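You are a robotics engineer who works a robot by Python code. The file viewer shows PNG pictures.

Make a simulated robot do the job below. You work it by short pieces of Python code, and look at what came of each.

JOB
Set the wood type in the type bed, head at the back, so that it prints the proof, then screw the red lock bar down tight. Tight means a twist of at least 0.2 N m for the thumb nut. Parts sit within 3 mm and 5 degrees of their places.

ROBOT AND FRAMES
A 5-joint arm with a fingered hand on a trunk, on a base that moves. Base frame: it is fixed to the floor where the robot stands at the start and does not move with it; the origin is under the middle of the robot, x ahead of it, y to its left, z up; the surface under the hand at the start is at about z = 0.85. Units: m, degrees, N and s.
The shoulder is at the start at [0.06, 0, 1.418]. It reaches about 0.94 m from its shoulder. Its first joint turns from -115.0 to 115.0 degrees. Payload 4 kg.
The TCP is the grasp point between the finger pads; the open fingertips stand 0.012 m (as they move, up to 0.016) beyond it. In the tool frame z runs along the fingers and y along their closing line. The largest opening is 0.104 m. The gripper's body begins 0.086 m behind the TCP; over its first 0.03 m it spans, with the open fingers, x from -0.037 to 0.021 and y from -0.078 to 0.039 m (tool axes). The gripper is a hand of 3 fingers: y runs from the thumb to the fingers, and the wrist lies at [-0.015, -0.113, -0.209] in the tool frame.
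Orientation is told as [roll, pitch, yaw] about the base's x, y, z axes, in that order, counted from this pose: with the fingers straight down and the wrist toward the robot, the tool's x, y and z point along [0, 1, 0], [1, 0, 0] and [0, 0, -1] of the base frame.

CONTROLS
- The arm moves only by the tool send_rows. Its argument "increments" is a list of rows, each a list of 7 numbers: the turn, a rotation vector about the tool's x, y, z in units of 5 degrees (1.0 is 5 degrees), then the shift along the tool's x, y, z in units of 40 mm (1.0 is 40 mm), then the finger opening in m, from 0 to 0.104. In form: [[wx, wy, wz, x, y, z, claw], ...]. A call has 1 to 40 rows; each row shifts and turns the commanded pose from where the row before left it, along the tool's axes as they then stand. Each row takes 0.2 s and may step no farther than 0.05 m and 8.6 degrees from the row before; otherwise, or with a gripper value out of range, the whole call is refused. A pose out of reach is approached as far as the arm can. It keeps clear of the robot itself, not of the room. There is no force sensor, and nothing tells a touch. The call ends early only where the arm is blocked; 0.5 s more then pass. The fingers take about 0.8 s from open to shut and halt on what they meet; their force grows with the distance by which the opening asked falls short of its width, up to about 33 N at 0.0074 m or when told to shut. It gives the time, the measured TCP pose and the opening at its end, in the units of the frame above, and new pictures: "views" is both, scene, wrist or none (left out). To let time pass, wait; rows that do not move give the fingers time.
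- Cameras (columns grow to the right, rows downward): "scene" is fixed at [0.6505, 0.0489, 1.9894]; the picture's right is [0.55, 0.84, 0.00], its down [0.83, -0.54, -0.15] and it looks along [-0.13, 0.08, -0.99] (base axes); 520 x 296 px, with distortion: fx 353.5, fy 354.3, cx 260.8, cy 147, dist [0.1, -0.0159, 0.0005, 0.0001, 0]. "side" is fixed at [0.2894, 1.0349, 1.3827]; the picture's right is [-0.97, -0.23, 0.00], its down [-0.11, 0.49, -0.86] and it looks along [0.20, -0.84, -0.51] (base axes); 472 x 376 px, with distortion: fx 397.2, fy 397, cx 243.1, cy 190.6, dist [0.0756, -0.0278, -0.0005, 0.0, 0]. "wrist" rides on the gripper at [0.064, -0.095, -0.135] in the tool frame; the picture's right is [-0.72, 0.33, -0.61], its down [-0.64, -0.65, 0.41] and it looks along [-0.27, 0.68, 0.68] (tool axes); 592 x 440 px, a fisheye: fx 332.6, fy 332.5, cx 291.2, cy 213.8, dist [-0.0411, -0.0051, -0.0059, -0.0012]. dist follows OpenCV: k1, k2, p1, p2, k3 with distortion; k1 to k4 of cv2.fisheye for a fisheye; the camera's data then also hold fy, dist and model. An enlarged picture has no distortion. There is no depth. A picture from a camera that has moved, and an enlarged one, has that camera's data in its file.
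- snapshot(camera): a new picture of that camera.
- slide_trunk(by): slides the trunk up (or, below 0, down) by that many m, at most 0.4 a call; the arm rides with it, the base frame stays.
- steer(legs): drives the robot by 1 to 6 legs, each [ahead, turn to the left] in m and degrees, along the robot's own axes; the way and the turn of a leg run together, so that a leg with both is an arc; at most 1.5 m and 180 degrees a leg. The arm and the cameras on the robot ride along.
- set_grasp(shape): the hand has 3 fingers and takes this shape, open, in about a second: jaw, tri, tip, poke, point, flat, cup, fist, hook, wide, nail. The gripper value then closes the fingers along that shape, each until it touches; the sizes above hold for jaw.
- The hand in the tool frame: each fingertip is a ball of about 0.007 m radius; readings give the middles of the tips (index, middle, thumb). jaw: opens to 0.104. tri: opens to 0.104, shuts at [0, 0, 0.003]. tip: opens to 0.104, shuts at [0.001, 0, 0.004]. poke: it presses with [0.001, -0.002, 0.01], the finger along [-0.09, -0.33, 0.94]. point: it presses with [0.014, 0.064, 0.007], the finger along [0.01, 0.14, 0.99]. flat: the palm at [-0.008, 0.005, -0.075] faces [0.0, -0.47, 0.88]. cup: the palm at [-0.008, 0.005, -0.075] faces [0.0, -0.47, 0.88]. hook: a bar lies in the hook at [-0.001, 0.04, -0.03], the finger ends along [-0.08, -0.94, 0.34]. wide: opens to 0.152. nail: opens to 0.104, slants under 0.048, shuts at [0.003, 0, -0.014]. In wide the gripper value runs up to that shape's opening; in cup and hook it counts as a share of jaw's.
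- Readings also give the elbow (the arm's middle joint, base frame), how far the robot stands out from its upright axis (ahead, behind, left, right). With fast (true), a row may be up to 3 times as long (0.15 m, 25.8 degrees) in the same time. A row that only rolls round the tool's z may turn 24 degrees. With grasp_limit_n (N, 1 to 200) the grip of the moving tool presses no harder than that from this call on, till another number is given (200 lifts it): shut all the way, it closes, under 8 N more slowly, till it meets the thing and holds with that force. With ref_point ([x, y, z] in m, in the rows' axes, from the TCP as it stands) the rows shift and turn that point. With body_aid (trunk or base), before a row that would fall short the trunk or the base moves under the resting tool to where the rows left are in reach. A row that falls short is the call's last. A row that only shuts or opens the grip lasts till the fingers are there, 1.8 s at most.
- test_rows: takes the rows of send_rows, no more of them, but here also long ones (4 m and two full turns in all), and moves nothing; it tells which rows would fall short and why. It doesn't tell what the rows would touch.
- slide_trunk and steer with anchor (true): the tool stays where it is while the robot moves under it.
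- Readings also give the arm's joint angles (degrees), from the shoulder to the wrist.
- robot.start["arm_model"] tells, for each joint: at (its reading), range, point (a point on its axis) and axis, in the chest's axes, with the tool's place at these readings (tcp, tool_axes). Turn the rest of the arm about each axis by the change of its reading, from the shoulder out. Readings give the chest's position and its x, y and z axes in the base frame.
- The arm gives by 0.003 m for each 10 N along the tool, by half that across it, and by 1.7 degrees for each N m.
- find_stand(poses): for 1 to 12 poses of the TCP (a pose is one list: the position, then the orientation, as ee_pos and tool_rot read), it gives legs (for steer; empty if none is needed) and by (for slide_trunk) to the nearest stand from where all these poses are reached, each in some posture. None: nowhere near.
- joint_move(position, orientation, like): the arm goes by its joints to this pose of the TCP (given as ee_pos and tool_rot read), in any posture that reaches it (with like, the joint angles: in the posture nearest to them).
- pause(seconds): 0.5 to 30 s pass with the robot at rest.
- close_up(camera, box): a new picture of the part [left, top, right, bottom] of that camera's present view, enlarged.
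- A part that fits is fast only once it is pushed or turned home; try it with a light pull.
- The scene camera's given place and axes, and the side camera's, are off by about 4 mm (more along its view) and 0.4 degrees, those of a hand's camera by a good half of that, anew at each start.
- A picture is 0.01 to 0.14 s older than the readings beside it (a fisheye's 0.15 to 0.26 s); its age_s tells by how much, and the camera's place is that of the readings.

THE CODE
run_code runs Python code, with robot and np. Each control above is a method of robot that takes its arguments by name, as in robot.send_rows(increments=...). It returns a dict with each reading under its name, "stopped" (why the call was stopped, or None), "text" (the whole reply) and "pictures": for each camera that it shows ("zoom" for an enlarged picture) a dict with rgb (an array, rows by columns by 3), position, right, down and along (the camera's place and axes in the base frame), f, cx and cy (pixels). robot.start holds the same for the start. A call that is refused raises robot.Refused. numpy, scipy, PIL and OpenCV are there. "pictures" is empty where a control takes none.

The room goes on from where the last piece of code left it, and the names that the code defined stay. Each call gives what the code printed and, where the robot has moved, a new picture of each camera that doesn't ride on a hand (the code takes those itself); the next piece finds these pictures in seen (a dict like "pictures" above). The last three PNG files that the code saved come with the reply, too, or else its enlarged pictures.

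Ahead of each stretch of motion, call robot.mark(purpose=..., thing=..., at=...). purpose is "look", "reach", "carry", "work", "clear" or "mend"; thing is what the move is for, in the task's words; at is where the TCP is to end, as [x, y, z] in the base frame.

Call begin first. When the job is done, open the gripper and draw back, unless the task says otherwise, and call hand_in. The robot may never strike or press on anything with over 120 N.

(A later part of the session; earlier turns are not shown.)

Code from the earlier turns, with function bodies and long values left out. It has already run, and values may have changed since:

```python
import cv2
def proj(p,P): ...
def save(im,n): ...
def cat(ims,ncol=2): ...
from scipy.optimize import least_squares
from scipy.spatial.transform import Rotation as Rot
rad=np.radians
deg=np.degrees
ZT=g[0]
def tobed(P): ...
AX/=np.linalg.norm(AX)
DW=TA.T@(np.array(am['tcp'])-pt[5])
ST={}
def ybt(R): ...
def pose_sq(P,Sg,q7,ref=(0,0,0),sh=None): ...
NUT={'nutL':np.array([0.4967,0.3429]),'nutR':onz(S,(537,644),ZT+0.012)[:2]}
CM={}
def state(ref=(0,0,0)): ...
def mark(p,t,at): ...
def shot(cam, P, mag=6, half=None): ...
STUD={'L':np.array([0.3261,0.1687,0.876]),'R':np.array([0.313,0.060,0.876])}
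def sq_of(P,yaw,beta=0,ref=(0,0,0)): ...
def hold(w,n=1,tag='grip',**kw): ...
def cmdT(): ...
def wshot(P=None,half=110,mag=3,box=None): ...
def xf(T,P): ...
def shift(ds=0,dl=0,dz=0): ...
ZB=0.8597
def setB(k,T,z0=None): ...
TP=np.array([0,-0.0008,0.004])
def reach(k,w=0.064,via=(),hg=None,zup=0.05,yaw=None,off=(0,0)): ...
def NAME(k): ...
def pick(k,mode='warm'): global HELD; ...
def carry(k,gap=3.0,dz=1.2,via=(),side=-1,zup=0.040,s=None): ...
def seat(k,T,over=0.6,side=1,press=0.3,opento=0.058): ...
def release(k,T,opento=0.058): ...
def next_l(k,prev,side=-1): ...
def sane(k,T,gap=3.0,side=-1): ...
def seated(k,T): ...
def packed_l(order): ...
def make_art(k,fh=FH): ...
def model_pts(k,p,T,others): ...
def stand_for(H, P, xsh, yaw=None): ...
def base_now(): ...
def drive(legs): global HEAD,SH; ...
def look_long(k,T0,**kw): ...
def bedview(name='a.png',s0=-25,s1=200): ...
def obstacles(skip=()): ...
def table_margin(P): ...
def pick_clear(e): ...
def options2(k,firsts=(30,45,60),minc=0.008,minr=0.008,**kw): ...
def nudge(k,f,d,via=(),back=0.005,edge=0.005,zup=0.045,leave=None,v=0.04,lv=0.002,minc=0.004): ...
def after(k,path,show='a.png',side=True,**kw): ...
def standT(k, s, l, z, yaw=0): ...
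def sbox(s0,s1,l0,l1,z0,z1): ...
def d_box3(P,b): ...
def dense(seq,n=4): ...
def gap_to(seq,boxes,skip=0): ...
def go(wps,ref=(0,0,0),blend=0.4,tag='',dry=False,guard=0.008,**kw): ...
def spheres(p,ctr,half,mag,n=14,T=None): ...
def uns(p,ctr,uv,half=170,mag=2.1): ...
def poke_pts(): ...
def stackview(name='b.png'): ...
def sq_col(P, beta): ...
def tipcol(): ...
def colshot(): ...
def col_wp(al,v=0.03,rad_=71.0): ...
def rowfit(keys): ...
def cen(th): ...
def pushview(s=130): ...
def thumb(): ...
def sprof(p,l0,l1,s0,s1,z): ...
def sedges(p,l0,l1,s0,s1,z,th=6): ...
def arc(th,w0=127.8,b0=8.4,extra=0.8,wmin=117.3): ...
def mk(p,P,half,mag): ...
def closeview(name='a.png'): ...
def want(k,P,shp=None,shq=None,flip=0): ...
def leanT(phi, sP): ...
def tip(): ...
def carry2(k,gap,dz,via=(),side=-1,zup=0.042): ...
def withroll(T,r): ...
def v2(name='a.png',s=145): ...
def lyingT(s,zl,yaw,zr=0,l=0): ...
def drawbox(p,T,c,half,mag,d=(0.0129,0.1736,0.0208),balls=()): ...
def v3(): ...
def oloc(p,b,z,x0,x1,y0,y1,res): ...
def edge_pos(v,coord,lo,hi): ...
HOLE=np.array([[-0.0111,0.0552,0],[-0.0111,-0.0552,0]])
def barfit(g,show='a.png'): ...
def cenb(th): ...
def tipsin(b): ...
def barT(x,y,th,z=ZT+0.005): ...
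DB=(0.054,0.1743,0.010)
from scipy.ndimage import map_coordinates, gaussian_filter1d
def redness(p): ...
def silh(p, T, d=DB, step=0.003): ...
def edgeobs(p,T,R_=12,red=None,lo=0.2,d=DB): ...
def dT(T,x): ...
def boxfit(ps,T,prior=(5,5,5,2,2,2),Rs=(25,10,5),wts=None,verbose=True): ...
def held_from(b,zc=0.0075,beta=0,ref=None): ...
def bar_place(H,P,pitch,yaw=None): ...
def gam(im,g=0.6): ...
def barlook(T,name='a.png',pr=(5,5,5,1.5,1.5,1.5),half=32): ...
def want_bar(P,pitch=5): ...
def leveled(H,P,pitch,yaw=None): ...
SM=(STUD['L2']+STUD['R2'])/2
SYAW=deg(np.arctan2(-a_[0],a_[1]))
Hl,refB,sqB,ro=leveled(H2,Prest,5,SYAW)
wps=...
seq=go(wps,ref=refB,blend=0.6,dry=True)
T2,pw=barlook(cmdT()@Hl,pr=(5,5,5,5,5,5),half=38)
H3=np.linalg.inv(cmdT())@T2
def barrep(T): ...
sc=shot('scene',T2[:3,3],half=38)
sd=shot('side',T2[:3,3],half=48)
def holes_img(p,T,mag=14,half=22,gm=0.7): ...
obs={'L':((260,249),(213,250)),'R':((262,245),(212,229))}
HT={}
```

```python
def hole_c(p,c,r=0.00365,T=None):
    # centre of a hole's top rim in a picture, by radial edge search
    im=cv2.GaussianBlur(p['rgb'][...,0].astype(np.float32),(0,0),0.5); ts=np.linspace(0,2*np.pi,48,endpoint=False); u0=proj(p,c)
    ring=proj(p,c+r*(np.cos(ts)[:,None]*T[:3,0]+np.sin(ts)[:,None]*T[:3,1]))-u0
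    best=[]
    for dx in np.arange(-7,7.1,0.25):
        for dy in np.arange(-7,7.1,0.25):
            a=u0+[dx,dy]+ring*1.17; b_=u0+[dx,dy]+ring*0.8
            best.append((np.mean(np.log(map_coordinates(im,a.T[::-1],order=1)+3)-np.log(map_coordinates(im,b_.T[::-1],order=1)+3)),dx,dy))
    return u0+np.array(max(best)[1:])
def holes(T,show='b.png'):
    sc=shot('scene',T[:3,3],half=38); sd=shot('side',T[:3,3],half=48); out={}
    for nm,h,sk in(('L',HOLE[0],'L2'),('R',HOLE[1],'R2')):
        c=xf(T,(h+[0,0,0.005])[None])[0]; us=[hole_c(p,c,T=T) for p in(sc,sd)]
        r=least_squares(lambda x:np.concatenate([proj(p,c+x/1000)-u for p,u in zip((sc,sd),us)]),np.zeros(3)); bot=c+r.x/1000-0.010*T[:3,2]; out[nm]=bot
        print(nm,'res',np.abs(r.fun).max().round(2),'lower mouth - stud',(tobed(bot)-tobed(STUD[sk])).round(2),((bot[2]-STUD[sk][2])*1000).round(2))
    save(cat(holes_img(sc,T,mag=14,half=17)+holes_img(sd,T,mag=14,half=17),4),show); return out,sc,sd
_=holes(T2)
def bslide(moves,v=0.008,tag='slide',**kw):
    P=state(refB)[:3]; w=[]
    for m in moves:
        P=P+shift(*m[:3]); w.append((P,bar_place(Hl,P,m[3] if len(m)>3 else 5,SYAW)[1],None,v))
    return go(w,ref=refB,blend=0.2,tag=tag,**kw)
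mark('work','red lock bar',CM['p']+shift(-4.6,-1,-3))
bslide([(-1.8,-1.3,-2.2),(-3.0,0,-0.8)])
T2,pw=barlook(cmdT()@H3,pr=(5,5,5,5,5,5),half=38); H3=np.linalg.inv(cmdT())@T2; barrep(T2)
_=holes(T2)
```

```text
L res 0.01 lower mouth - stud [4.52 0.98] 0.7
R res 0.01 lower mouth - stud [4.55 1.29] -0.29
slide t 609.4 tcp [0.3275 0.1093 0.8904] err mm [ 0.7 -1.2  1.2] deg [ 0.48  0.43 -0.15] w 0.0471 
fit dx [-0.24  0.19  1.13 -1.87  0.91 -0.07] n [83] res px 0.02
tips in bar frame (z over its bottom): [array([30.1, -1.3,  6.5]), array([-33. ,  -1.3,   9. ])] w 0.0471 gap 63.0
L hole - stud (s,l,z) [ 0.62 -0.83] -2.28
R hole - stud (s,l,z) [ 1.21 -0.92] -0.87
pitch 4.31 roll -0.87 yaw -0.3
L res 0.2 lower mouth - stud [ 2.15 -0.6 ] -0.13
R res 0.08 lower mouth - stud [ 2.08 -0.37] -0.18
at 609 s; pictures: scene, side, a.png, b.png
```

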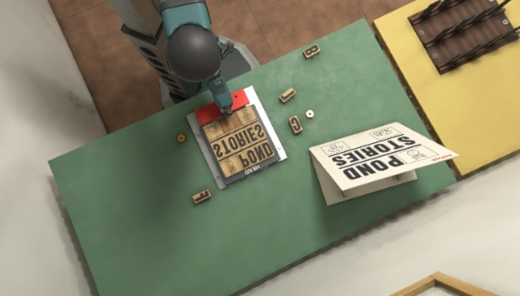

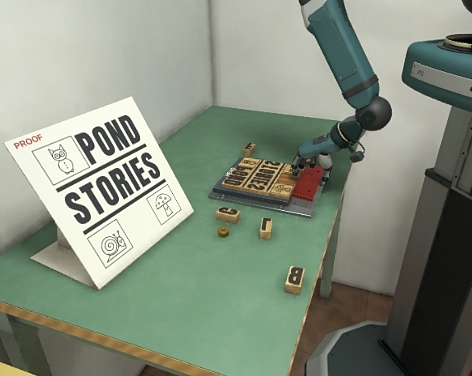

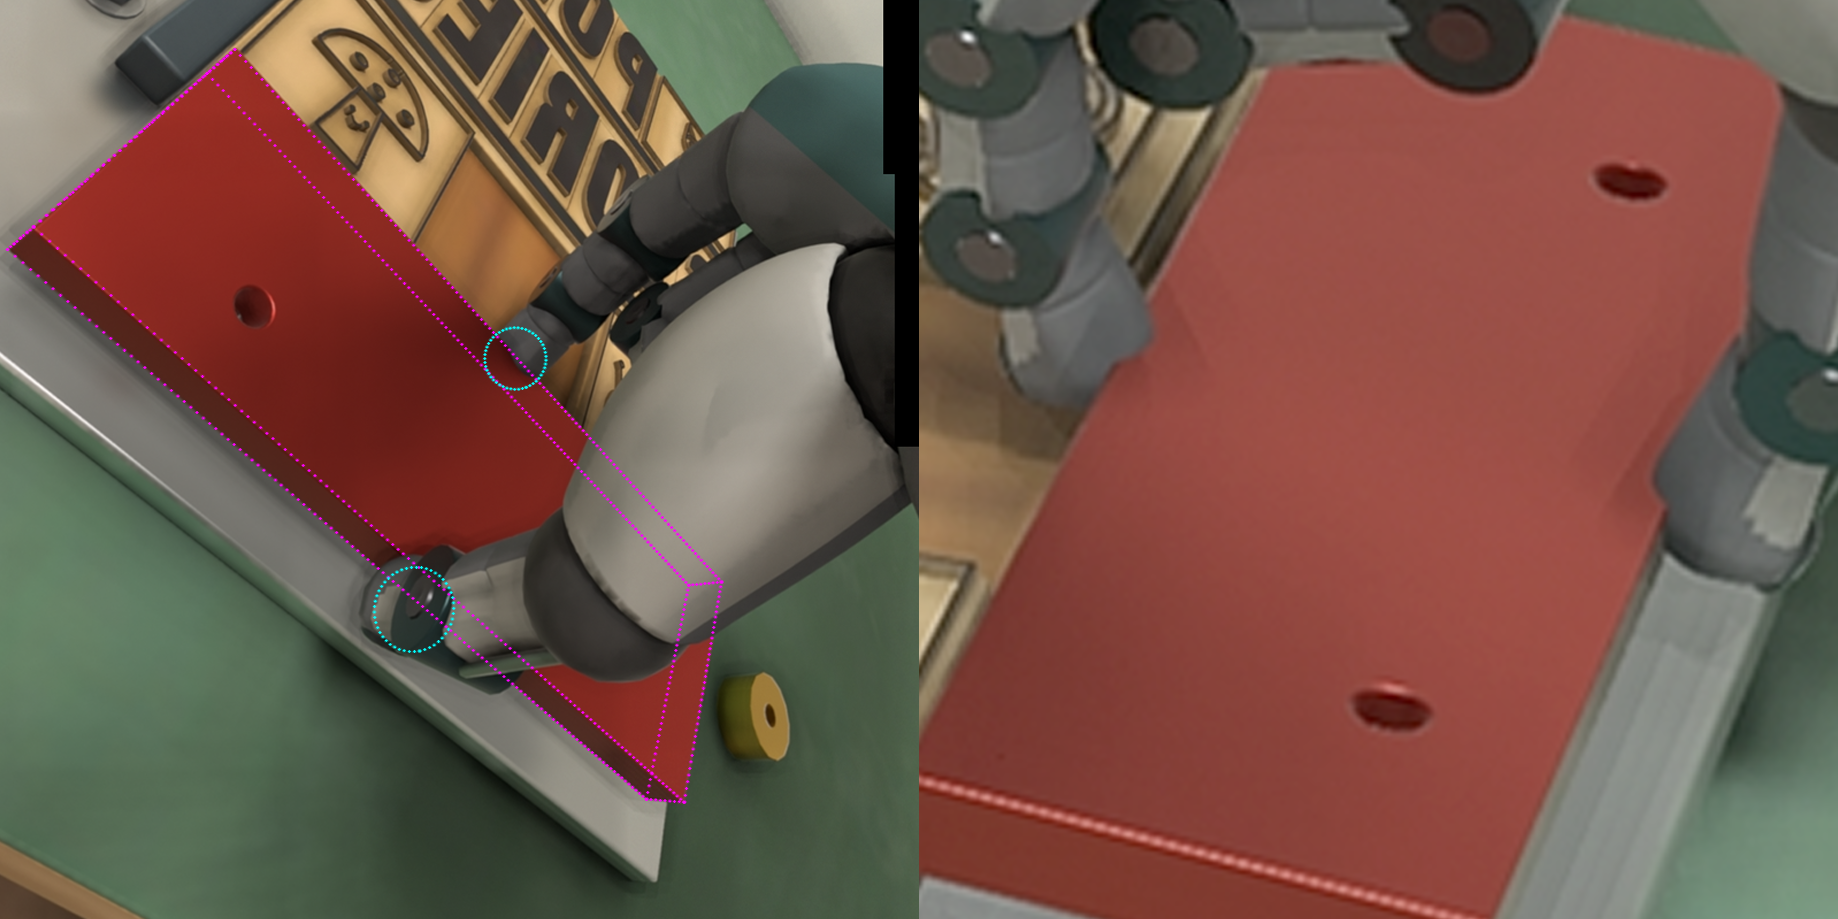

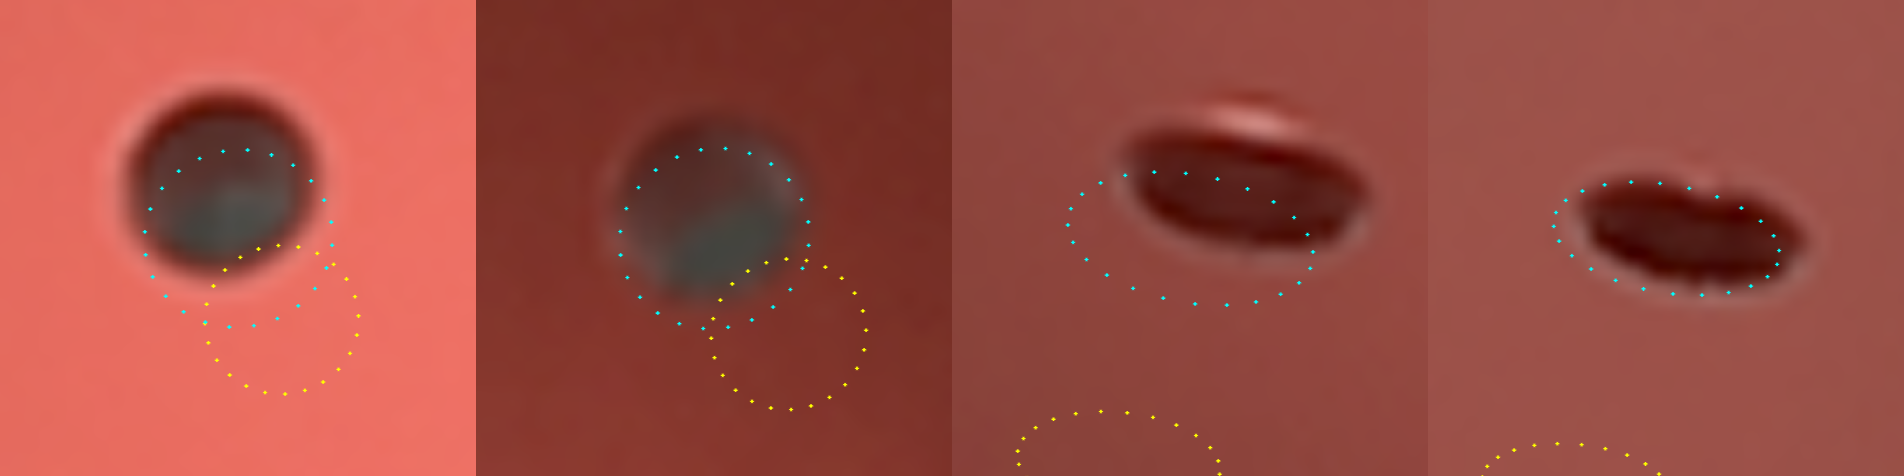

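```python
bslide([(-2.0,0.6,-0.4)],v=0.006)
T2,pw=barlook(cmdT()@H3,pr=(5,5,5,5,5,5),half=38); H3=np.linalg.inv(cmdT())@T2; barrep(T2)
HO,sc,sd=holes(T2)
```

```text
slide t 610.1 tcp [0.3305 0.1112 0.887 ] err mm [ 1.7  0.4 -1.8] deg [ 0.42  0.33 -0.05] w 0.0465 
fit dx [ 0.13 -0.04 -1.17  1.33 -0.34 -0.02] n [83] res px 0.04
tips in bar frame (z over its bottom): [array([29.9, -1.2,  7.5]), array([-34.6,   0.3,   8.8])] w 0.0465 gap 64.5
L hole - stud (s,l,z) [-1.55 -0.17] -2.47
R hole - stud (s,l,z) [-1.13 -0.26] -3.92
pitch 4.65 roll 0.62 yaw -0.22
L res 0.29 lower mouth - stud [-0.69 -0.26] -2.98
R res 0.41 lower mouth - stud [-0.66 -0.08] -5.59
at 610 s; pictures: scene, side, a.png, b.png
```

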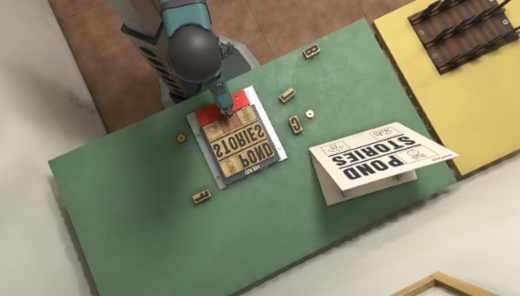

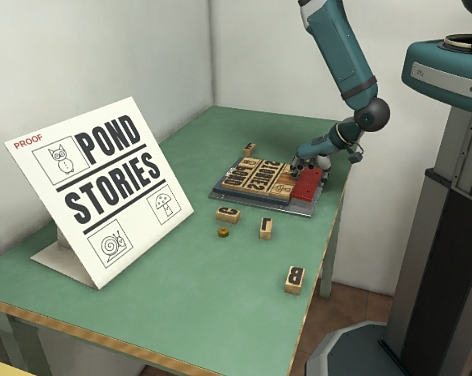

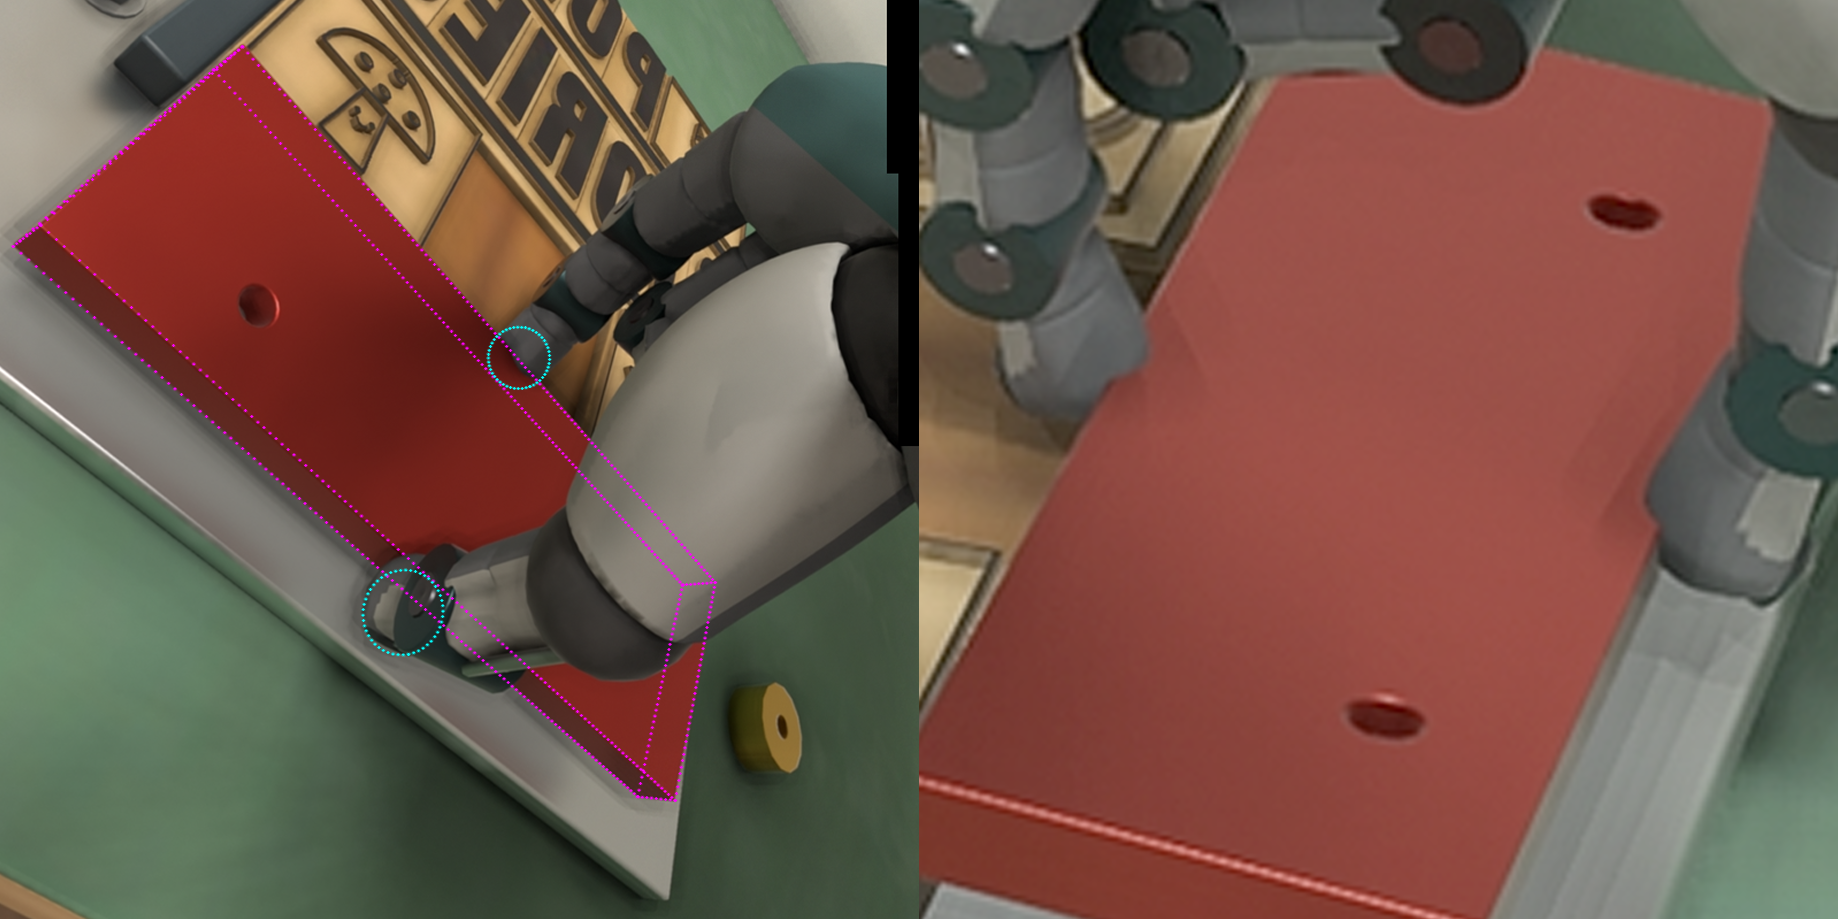

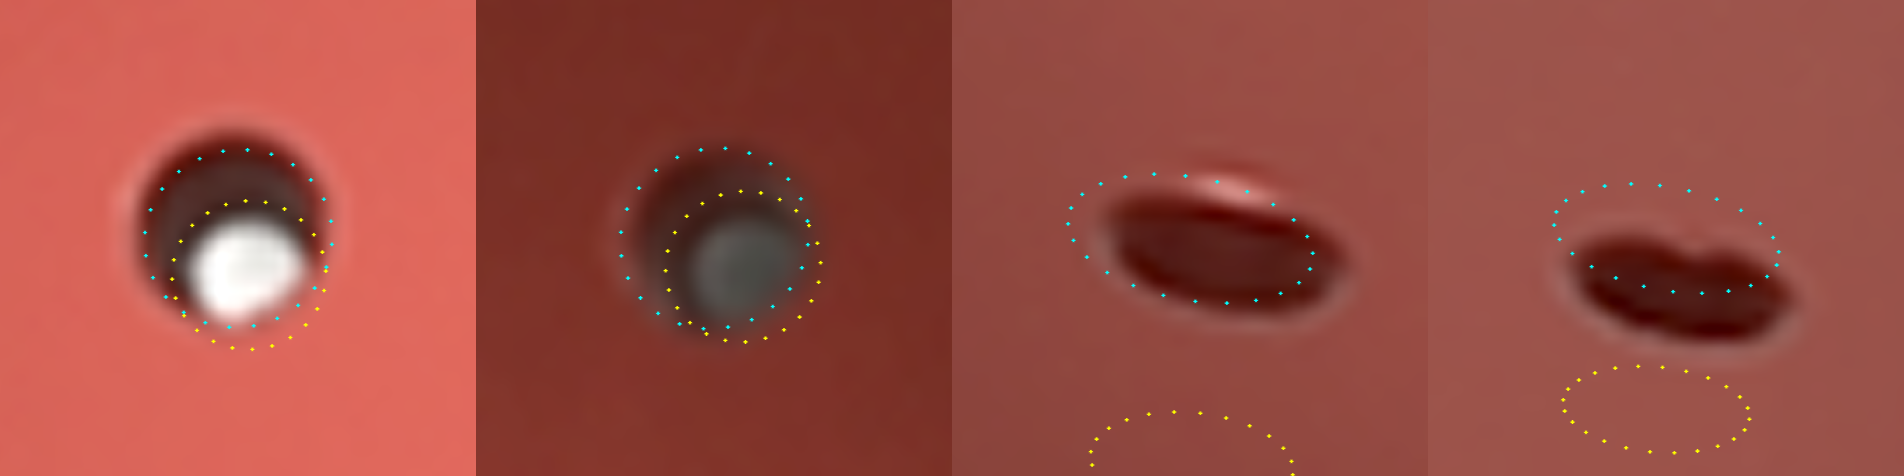

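```python
mark('carry','red lock bar',CM['p']+shift(0.5,0,-2.2))
bslide([(0.6,0.1,-2.3)],v=0.008,tag='lower')
mark('clear','red lock bar',CM['p'])
hold(0.0,1,grasp_limit_n=3); hold(0.060,1); print(ST['tips'],tip(),thumb())
Tb=barT(*(SM+shift(-11.1,0,0))[:2],SYAW,ZB+0.005)
sc=shot('scene',Tb[:3,3],half=40); sd=shot('side',Tb[:3,3],half=48)
save(cat([drawbox(sc,Tb,Tb[:3,3],220,2.1,d=DB),drawbox(sd,Tb,Tb[:3,3],220,2.1,d=DB)],2),'a.png')
pw=wshot(box=(40,110,420,440)); save(drawbox(pw,Tb,Tb[:3,3],450,1.2,d=DB),'b.png')
```

```text
lower t 610.9 tcp [0.3295 0.1112 0.8862] err mm [ 1.3  0.2 -0.3] deg [ 0.31  0.25 -0.05] w 0.0465 
grip t 611.6 tcp [0.3295 0.1113 0.8862] err mm [ 1.3  0.3 -0.3] deg [ 0.39  0.14 -0.04] w 0.0475 
grip t 612.9 tcp [0.3297 0.1125 0.8847] err mm [ 1.5  1.5 -1.8] deg [ 0.31  0.25 -0.05] w 0.0608 
[[-0.0001  0.0372  0.0045]
 [-0.0093 -0.0041 -0.0477]
 [-0.0003 -0.0385  0.0032]] [170.8   0.2  23.8] [246.3   0.4  18.6]
at 613 s; pictures: scene, side, a.png, b.png
```

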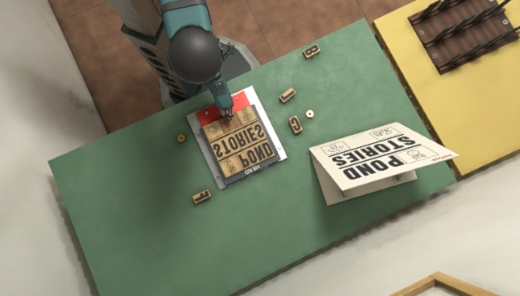

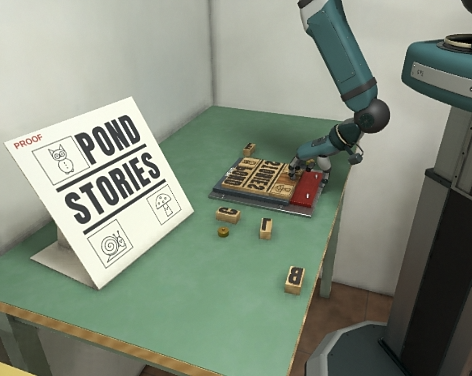

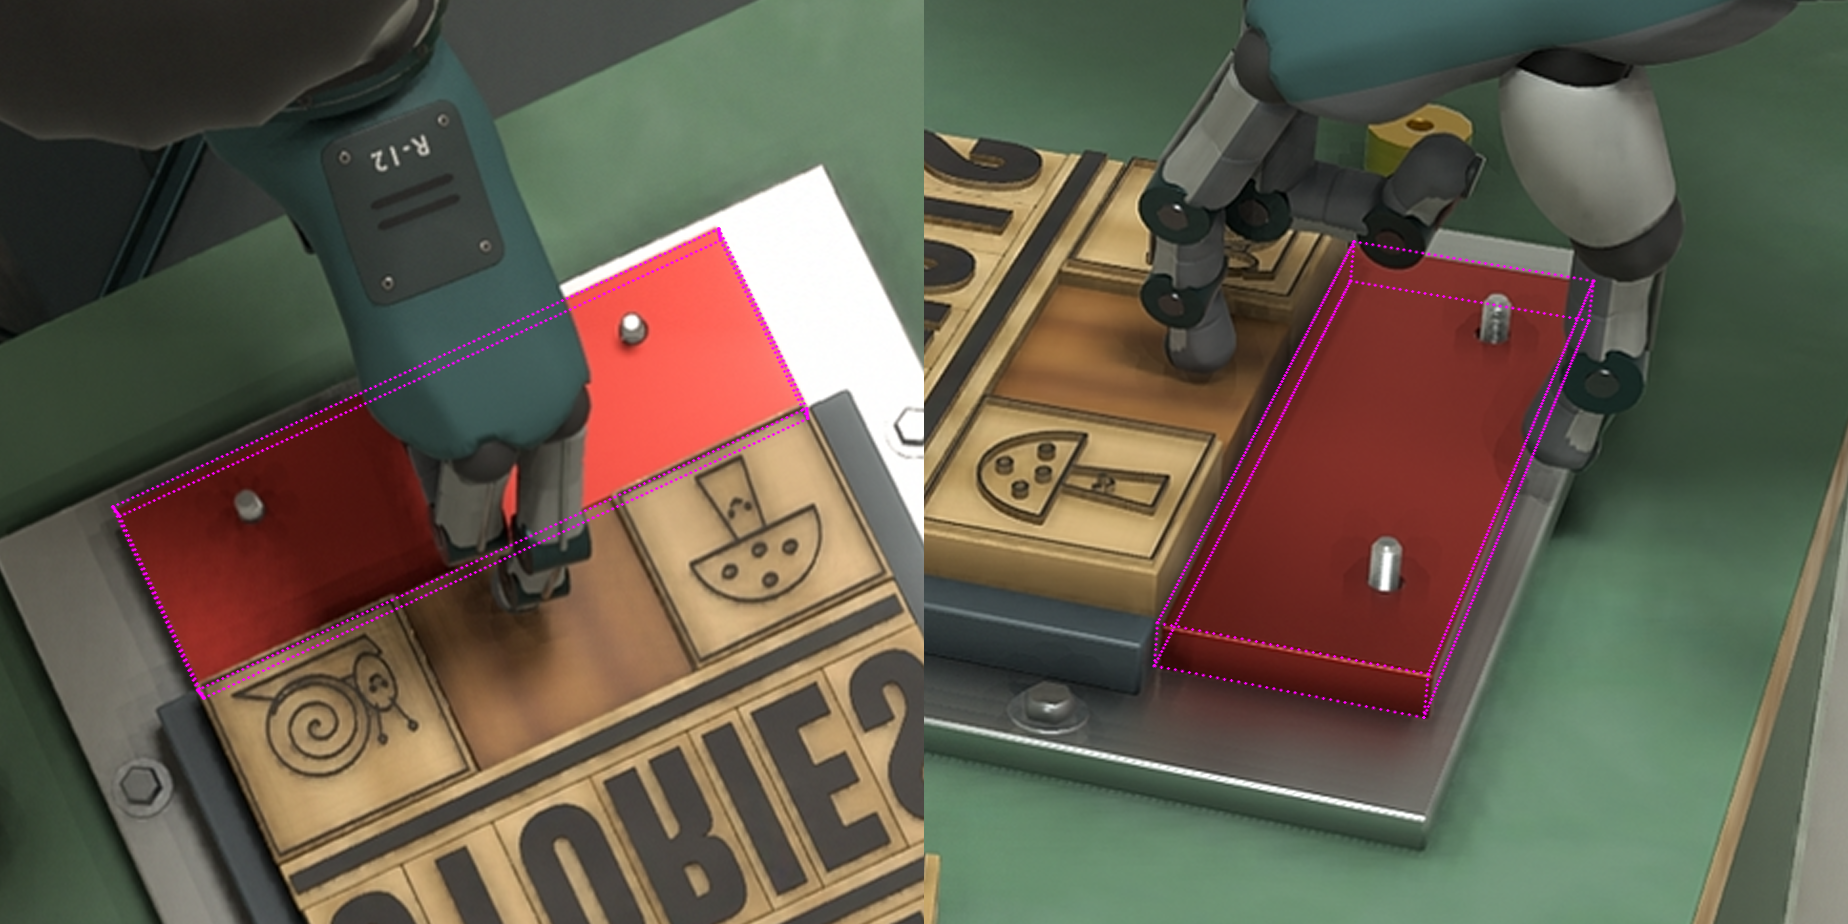

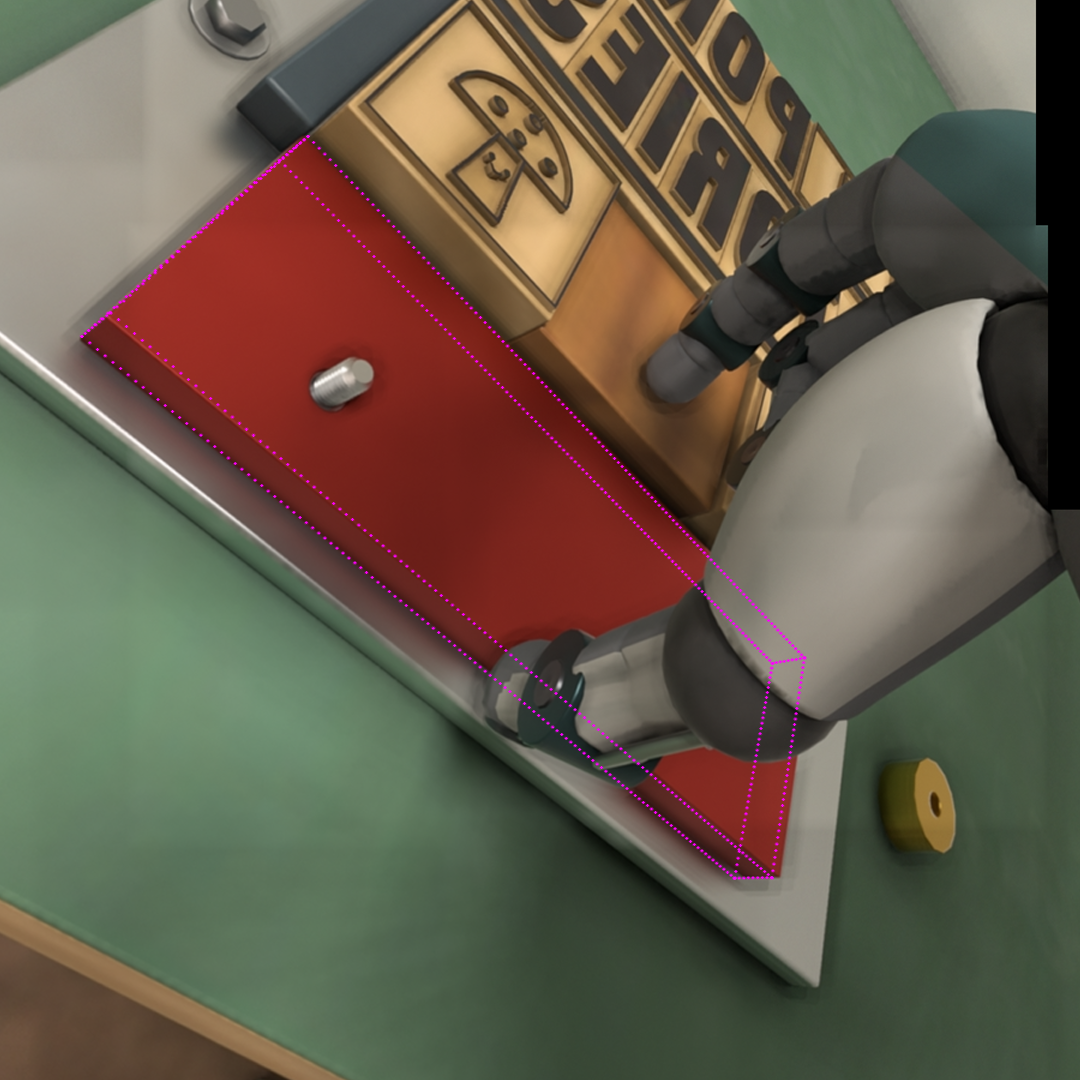

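```python
def circ(p,c,r,im,M,mag,col=(0,255,255),n=36,ax=None):
    ax=np.eye(3) if ax is None else ax
    for t in np.linspace(0,2*np.pi,n,endpoint=False):
        u=proj(p,c+r*(np.cos(t)*ax[:,0]+np.sin(t)*ax[:,1]))*mag+M[:,2]
        if np.abs(u).max()<1e4: cv2.circle(im,(int(u[0]*8),int(u[1]*8)),9,col,-1,cv2.LINE_AA,3)
def nutdraw(p,c,half,mag,ax=None,gm=0.75,draw=True,extra=()):
    # c: middle of the nut's underside
    ax=np.eye(3) if ax is None else ax; q=dict(p); q['rgb']=gam(p['rgb'].astype(float),gm); im,M=mk(q,c+0.006*ax[:,2],half,mag)
    if draw:
        circ(p,c,0.012,im,M,mag,(255,0,255),ax=ax); circ(p,c+0.012*ax[:,2],0.012,im,M,mag,ax=ax); circ(p,c+0.012*ax[:,2],0.0033,im,M,mag,n=14,ax=ax)
    for e,r in extra: circ(p,e,r,im,M,mag,(255,255,0),n=14)
    return im
ims=[]
for k in('nutR','nutL'):
    c=np.r_[NUT[k],ZT]; a=shot('scene',c); d=shot('side',c); ims+=[nutdraw(a,c,36,6.5),nutdraw(d,c,48,4.875)]
save(cat(ims,4),'a.png')
c=np.r_[NUT['nutR'],ZT]; p1=wshot(c,half=35,mag=6); p2=wshot(STUD['L2'],half=35,mag=6)
save(cat([nutdraw(p1,c,90,5),nutdraw(p2,STUD['L2']-[0,0,0.010],90,5,draw=False,extra=[(STUD['L2'],0.003),(STUD['L2']-[0,0,0.0087],0.003)])],2),'b.png')
print(AX,DW)
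```

```text
[9.70492098e-07 6.01816572e-01 7.98634343e-01] [0.01517025 0.11345817 0.20923938]
at 613 s; pictures: a.png, b.png
```

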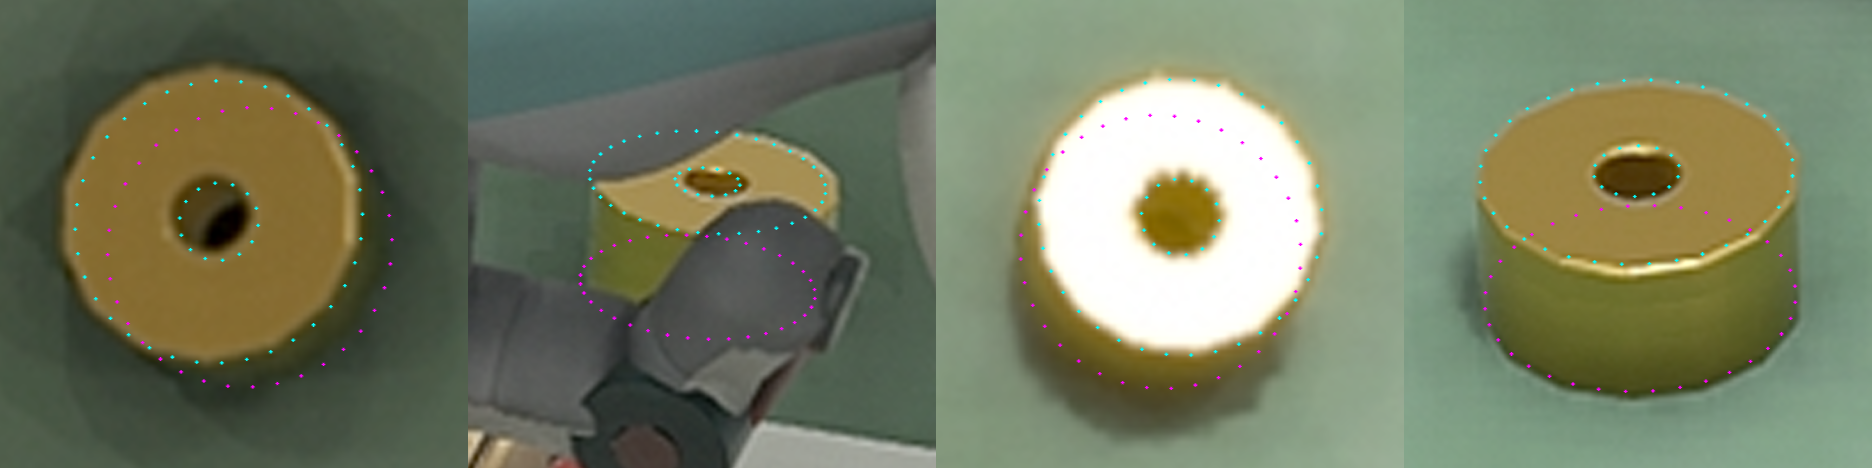

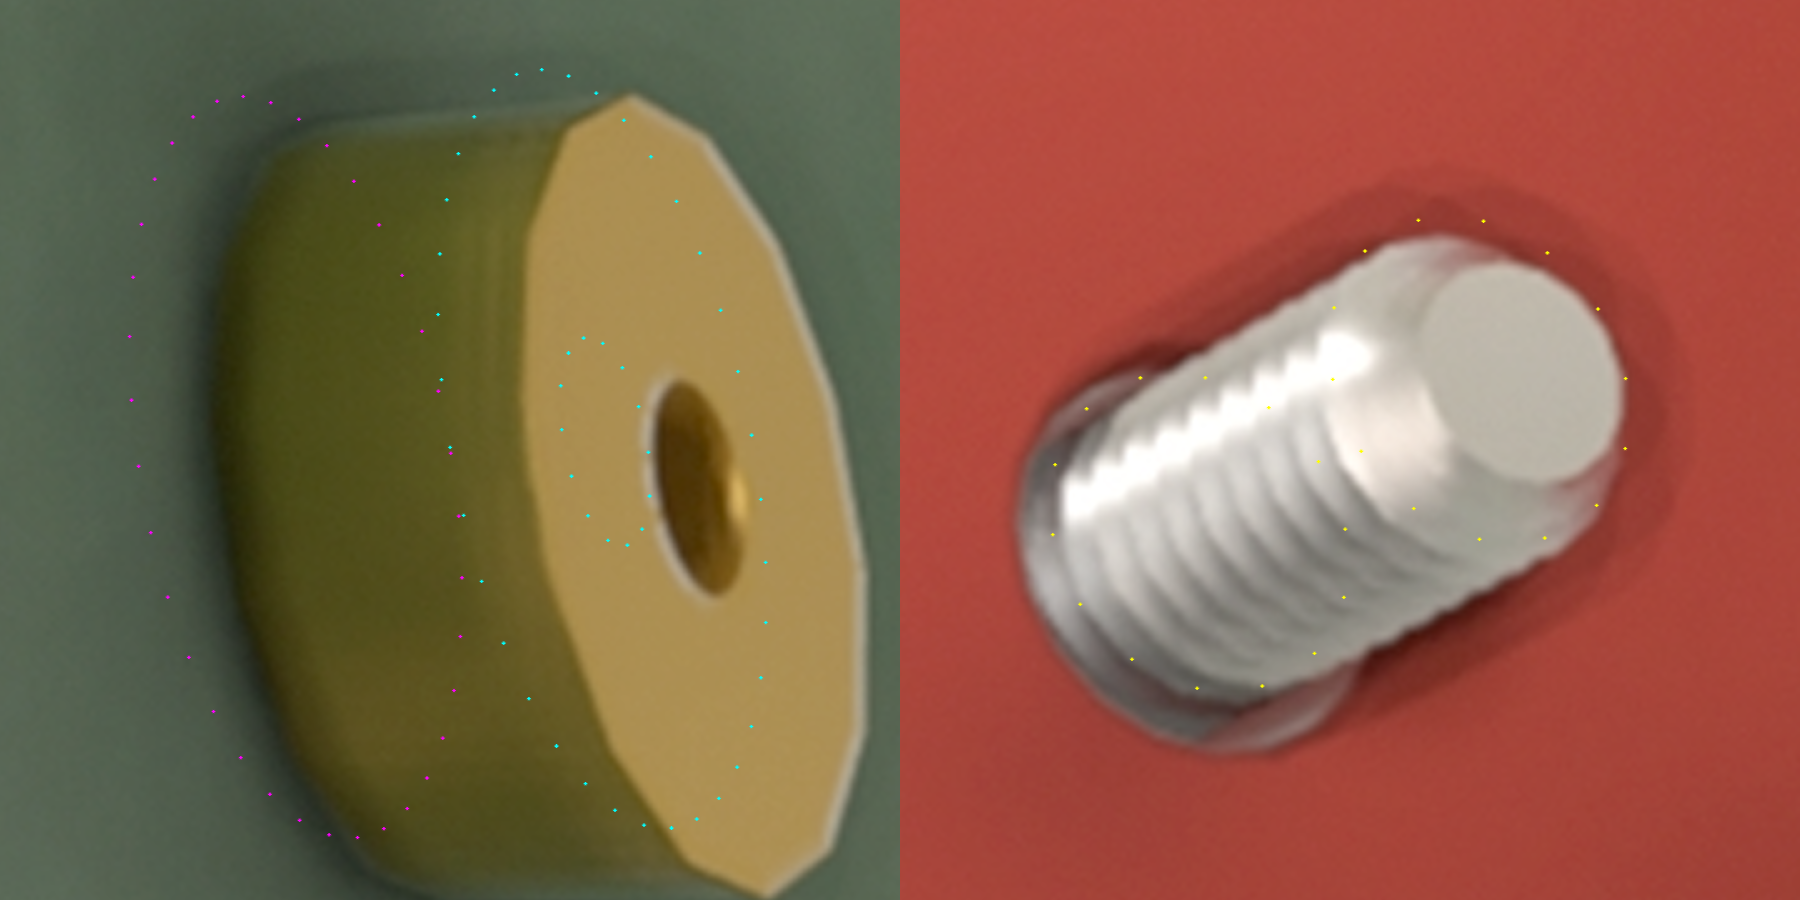

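```python
NUT['nutR']=np.array([0.3331,-0.0548])
def azim(P): d=np.array(P)[:2]-ST['sh'][:2]; return deg(np.arctan2(d[1],d[0]))
def sq_phi(P,phi,beta=0.4,ref=None): return sq_of(P,azim(P)+phi,beta,TP if ref is None else ref)
Pn=np.r_[NUT['nutR'],ZT+0.0100]-np.array([0.001,0,0]); sqn=sq_phi(Pn,14); print(sqn,ybt(pose_sq(Pn,*sqn,TP)[1]))
s0=state(TP); zc=ZB+0.041
mark('reach','thumb nut',Pn)
wps=[(np.r_[s0[:2],zc-0.004],None,0.06,0.05),(np.r_[s0[:2]+(Pn[:2]-s0[:2])*0.15,zc],s0[3:5]+(sqn-s0[3:5])*0.3,0.036,0.1),(np.r_[Pn[:2],zc-0.006],sqn,0.036,0.15),(Pn+[0,0,0.012],sqn,0.036,0.07),(Pn,sqn,0.036,0.03)]
seq=go(wps,ref=TP,dry=True)
for p_,R_,w_ in seq: print([np.r_[tobed(q),(q[2]-ZB)*1000].round().tolist() for q in(p_+R_@[0,w_/2+0.007,0.004],p_+R_@[0,-w_/2-0.008,0.003])])
```

```text
[142.00494073 -18.10655069] (np.float64(-28.430721083689356), np.float64(0.4000064024242191), np.float64(-11.029942169356426))
clear card/wall/camera [0.262 0.473 0.109] rows 13
[ 54.  65. 126. -79. -18.] [ 77.  75. 142. -53. -15.]
[[172.0, -1.0, 29.0], [247.0, -1.0, 23.0]]
[[172.0, -3.0, 35.0], [247.0, -3.0, 30.0]]
[[182.0, -14.0, 40.0], [233.0, -12.0, 37.0]]
[[179.0, -38.0, 42.0], [230.0, -33.0, 40.0]]
[[175.0, -68.0, 40.0], [225.0, -59.0, 39.0]]
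[[170.0, -99.0, 39.0], [220.0, -87.0, 38.0]]
[[166.0, -129.0, 37.0], [215.0, -115.0, 37.0]]
[[162.0, -157.0, 34.0], [210.0, -140.0, 35.0]]
[[160.0, -172.0, 26.0], [208.0, -153.0, 28.0]]
[[160.0, -174.0, 16.0], [207.0, -155.0, 17.0]]
[[160.0, -174.0, 8.0], [207.0, -155.0, 9.0]]
[[160.0, -174.0, 3.0], [207.0, -155.0, 5.0]]
[[160.0, -174.0, 2.0], [207.0, -155.0, 3.0]]
at 613 s; pictures: none, as the robot has not moved
```

```python
go(wps,ref=TP,tag='to nut',grasp_limit_n=6); print(ST['tips'])
def nutfit(ps,c,ax=None,rng=(14,6,3),fit_tilt=False,verbose=True,RN=0.0122):
    # fits the nut's top face (gold, bright) in some pictures; c: middle of the underside
    ax=np.eye(3) if ax is None else ax.copy(); x=np.zeros(5); ts=np.linspace(0,2*np.pi,96,endpoint=False)
    def ring(x,t,r=RN):
        A=ax@Rot.from_rotvec([rad(x[3]),rad(x[4]),0]).as_matrix(); top=c+x[:3]/1000+0.012*A[:,2]; return top+r*(np.cos(t)[:,None]*A[:,0]+np.sin(t)[:,None]*A[:,1]),top,A
    fe=[cv2.GaussianBlur(p['rgb'].astype(np.float32),(0,0),0.6) for p in ps]
    for R_ in rng:
        O=[]
        for p,f_ in zip(ps,fe):
            Pw,top,A=ring(x,ts); u=proj(p,Pw); t=np.roll(u,-1,0)-np.roll(u,1,0); t/=np.linalg.norm(t,axis=1)[:,None]; n=np.c_[-t[:,1],t[:,0]]; n*=np.sign(((u-proj(p,top))*n).sum(1))[:,None]
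            mm=np.linalg.norm(u-proj(p,top),axis=1).max()/12.2; Rp=max(2.0,R_*mm/6); ks=np.arange(-Rp,Rp+.01,0.25); o=[]
            ui=proj(p,ring(x,ts,0.0075)[0]); ref=np.median(np.c_[[map_coordinates(f_[...,k],ui.T[::-1],order=1) for k in range(3)]].T,0)
            for tt,u0,n0 in zip(ts,u,n):
                pts=u0+ks[:,None]*n0; v=np.c_[[map_coordinates(f_[...,k],pts.T[::-1],order=1) for k in range(3)]].T; d=np.linalg.norm(v-ref,axis=1)/np.linalg.norm(ref)
                if d[:3].mean()>0.14 or d[-3:].mean()<0.22: continue
                k=np.argmax(d>(d[:3].mean()+min(d[-3:].mean(),0.5))/2); o.append(np.r_[tt,pts[k],n0,1/mm])
            O.append(np.array(o))
        def f(x,pr=True):
            r=[((proj(p,ring(x,o[:,0])[0])-o[:,1:3])*o[:,3:5]).sum(1)*o[:,5]*5 for p,o in zip(ps,O) if len(o)]
            return np.concatenate(r+([x[:3]/3,x[3:]/(5 if fit_tilt else 0.01)] if pr else []))
        x=least_squares(f,x,loss='cauchy',f_scale=0.8).x
    _,top,A=ring(x,ts)
    if verbose: print('nut fit',x.round(2),'n',[len(o) for o in O],'res mm',(np.median(np.abs(f(x,False)))/5).round(3))
    return top-0.012*A[:,2],A
c=np.r_[NUT['nutR'],ZT]; pw=wshot(c+[0,0,0.006],half=75,mag=4); sd=shot('side',c)
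cw,_=nutfit([pw],c,rng=(20,8,4))
print('nut in the pinch frame (tool axes)',((CM['R'].T@(cw-state(TP)[:3]))*1000).round(1),'ref over nut bottom',(state(TP)[2]-cw[2])*1000)
save(cat([nutdraw(pw,cw,220,2.1),nutdraw(sd,c,77,6)],2),'a.png')
```

```text
to nut t 615.6 tcp [ 0.3351 -0.0543  0.8633] err mm [ 1.9  0.2 -2.2] deg [0.39 0.24 0.13] w 0.0375 
[[ 0.0001  0.0248  0.0042]
 [-0.0094 -0.0046 -0.0476]
 [ 0.0002 -0.027   0.0032]]
nut fit [-1.21  1.76  1.82  0.   -0.  ] n [63] res mm 0.083
nut in the pinch frame (tool axes) [ 3.  -1.   7.8] ref over nut bottom 8.184391388448287
at 616 s; pictures: scene, side, a.png
```

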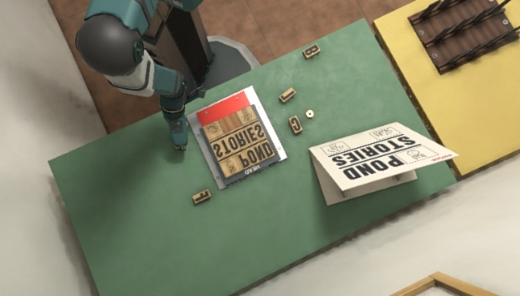

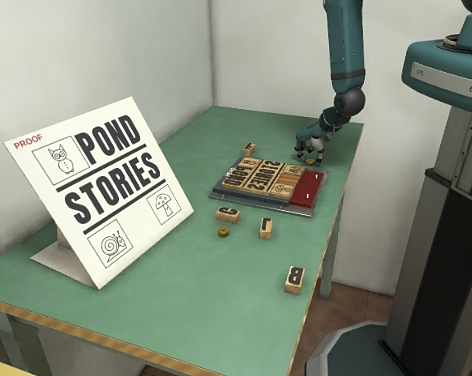

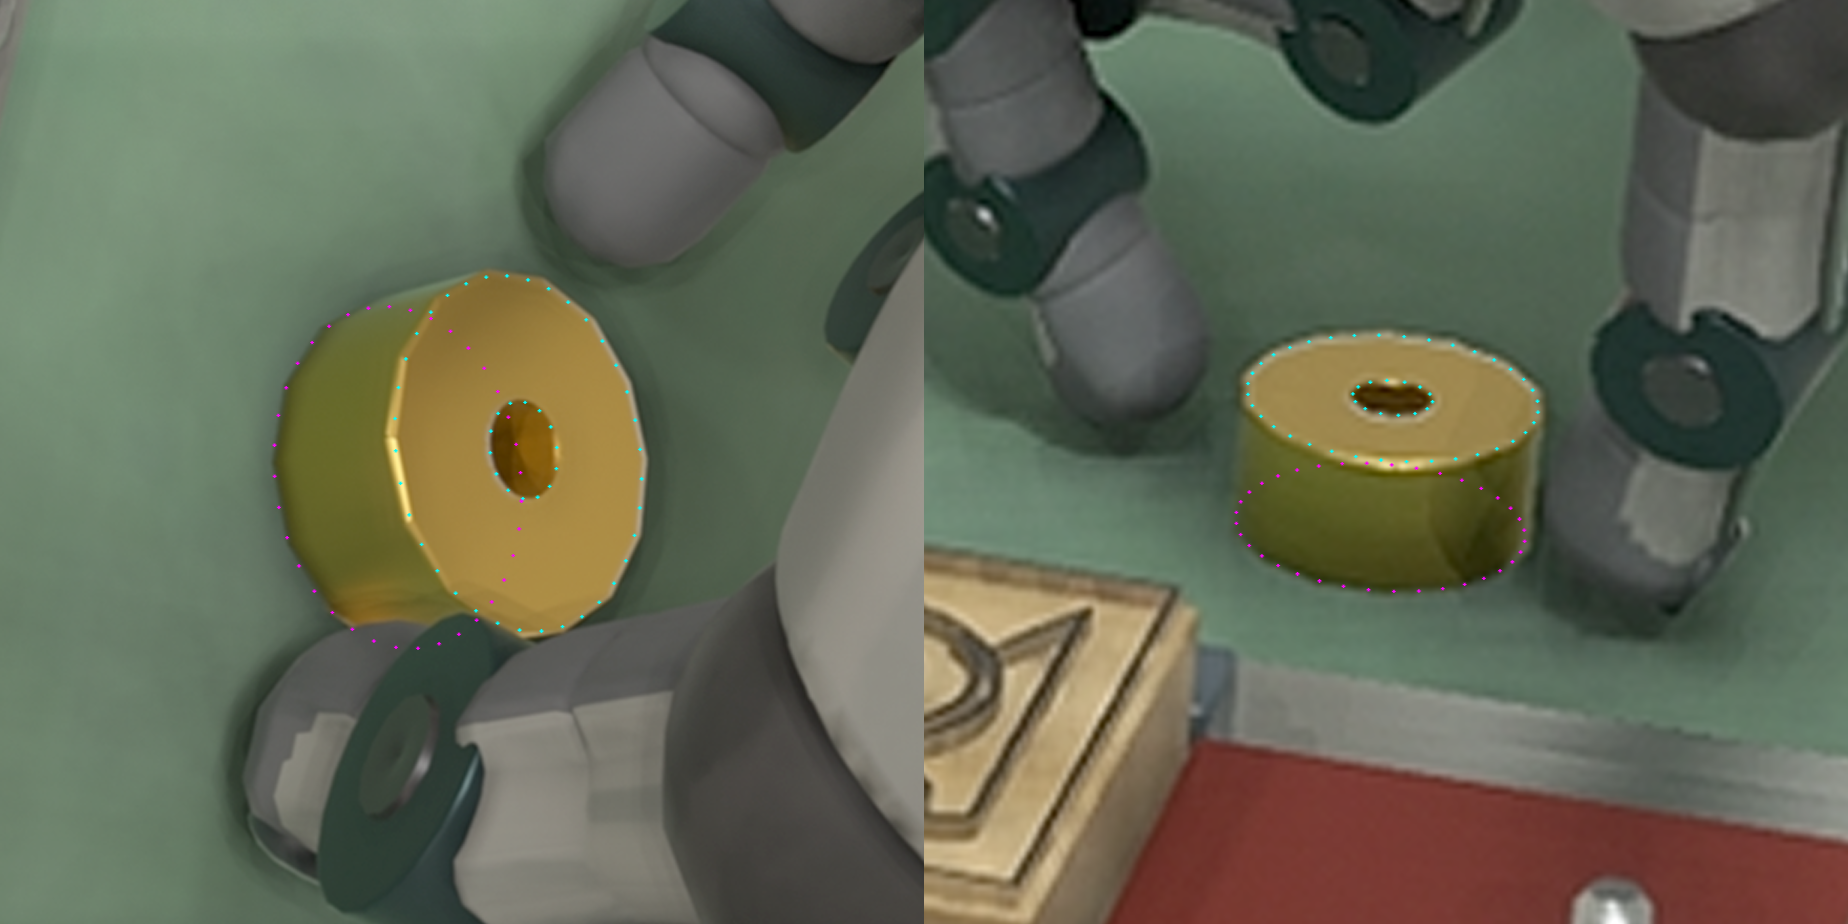

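```python
hold(0.0,2,grasp_limit_n=6); print(ST['tips'])
pw=wshot(c+[0,0,0.006],half=75,mag=4); sd=shot('side',c)
cw,_=nutfit([pw],cw,rng=(20,8,4),RN=0.0123); cs,_=nutfit([sd],c,rng=(10,6,3),RN=0.0123)
print('nut in the pinch frame (tool axes)',((CM['R'].T@(cw-state(TP)[:3]))*1000).round(1),'ref over nut bottom',(state(TP)[2]-cw[2])*1000)
save(cat([nutdraw(pw,cw,220,2.1),nutdraw(sd,cs,77,6)],2),'a.png')
```

```text
grip t 617.5 tcp [ 0.3354 -0.0544  0.8631] err mm [ 2.2  0.1 -2.4] deg [0.39 0.24 0.13] w 0.022 
[[-0.0002  0.0176  0.0029]
 [-0.0072 -0.0043 -0.0521]
 [ 0.0001 -0.0161  0.0026]]
nut fit [ 1.66 -0.35  1.22 -0.    0.  ] n [6] res mm 0.051
nut fit [ 2.9   1.27  1.67 -0.    0.  ] n [44] res mm 0.158
nut in the pinch frame (tool axes) [3.2 0.7 6.5] ref over nut bottom 6.965472681750184
at 618 s; pictures: scene, side, a.png
```

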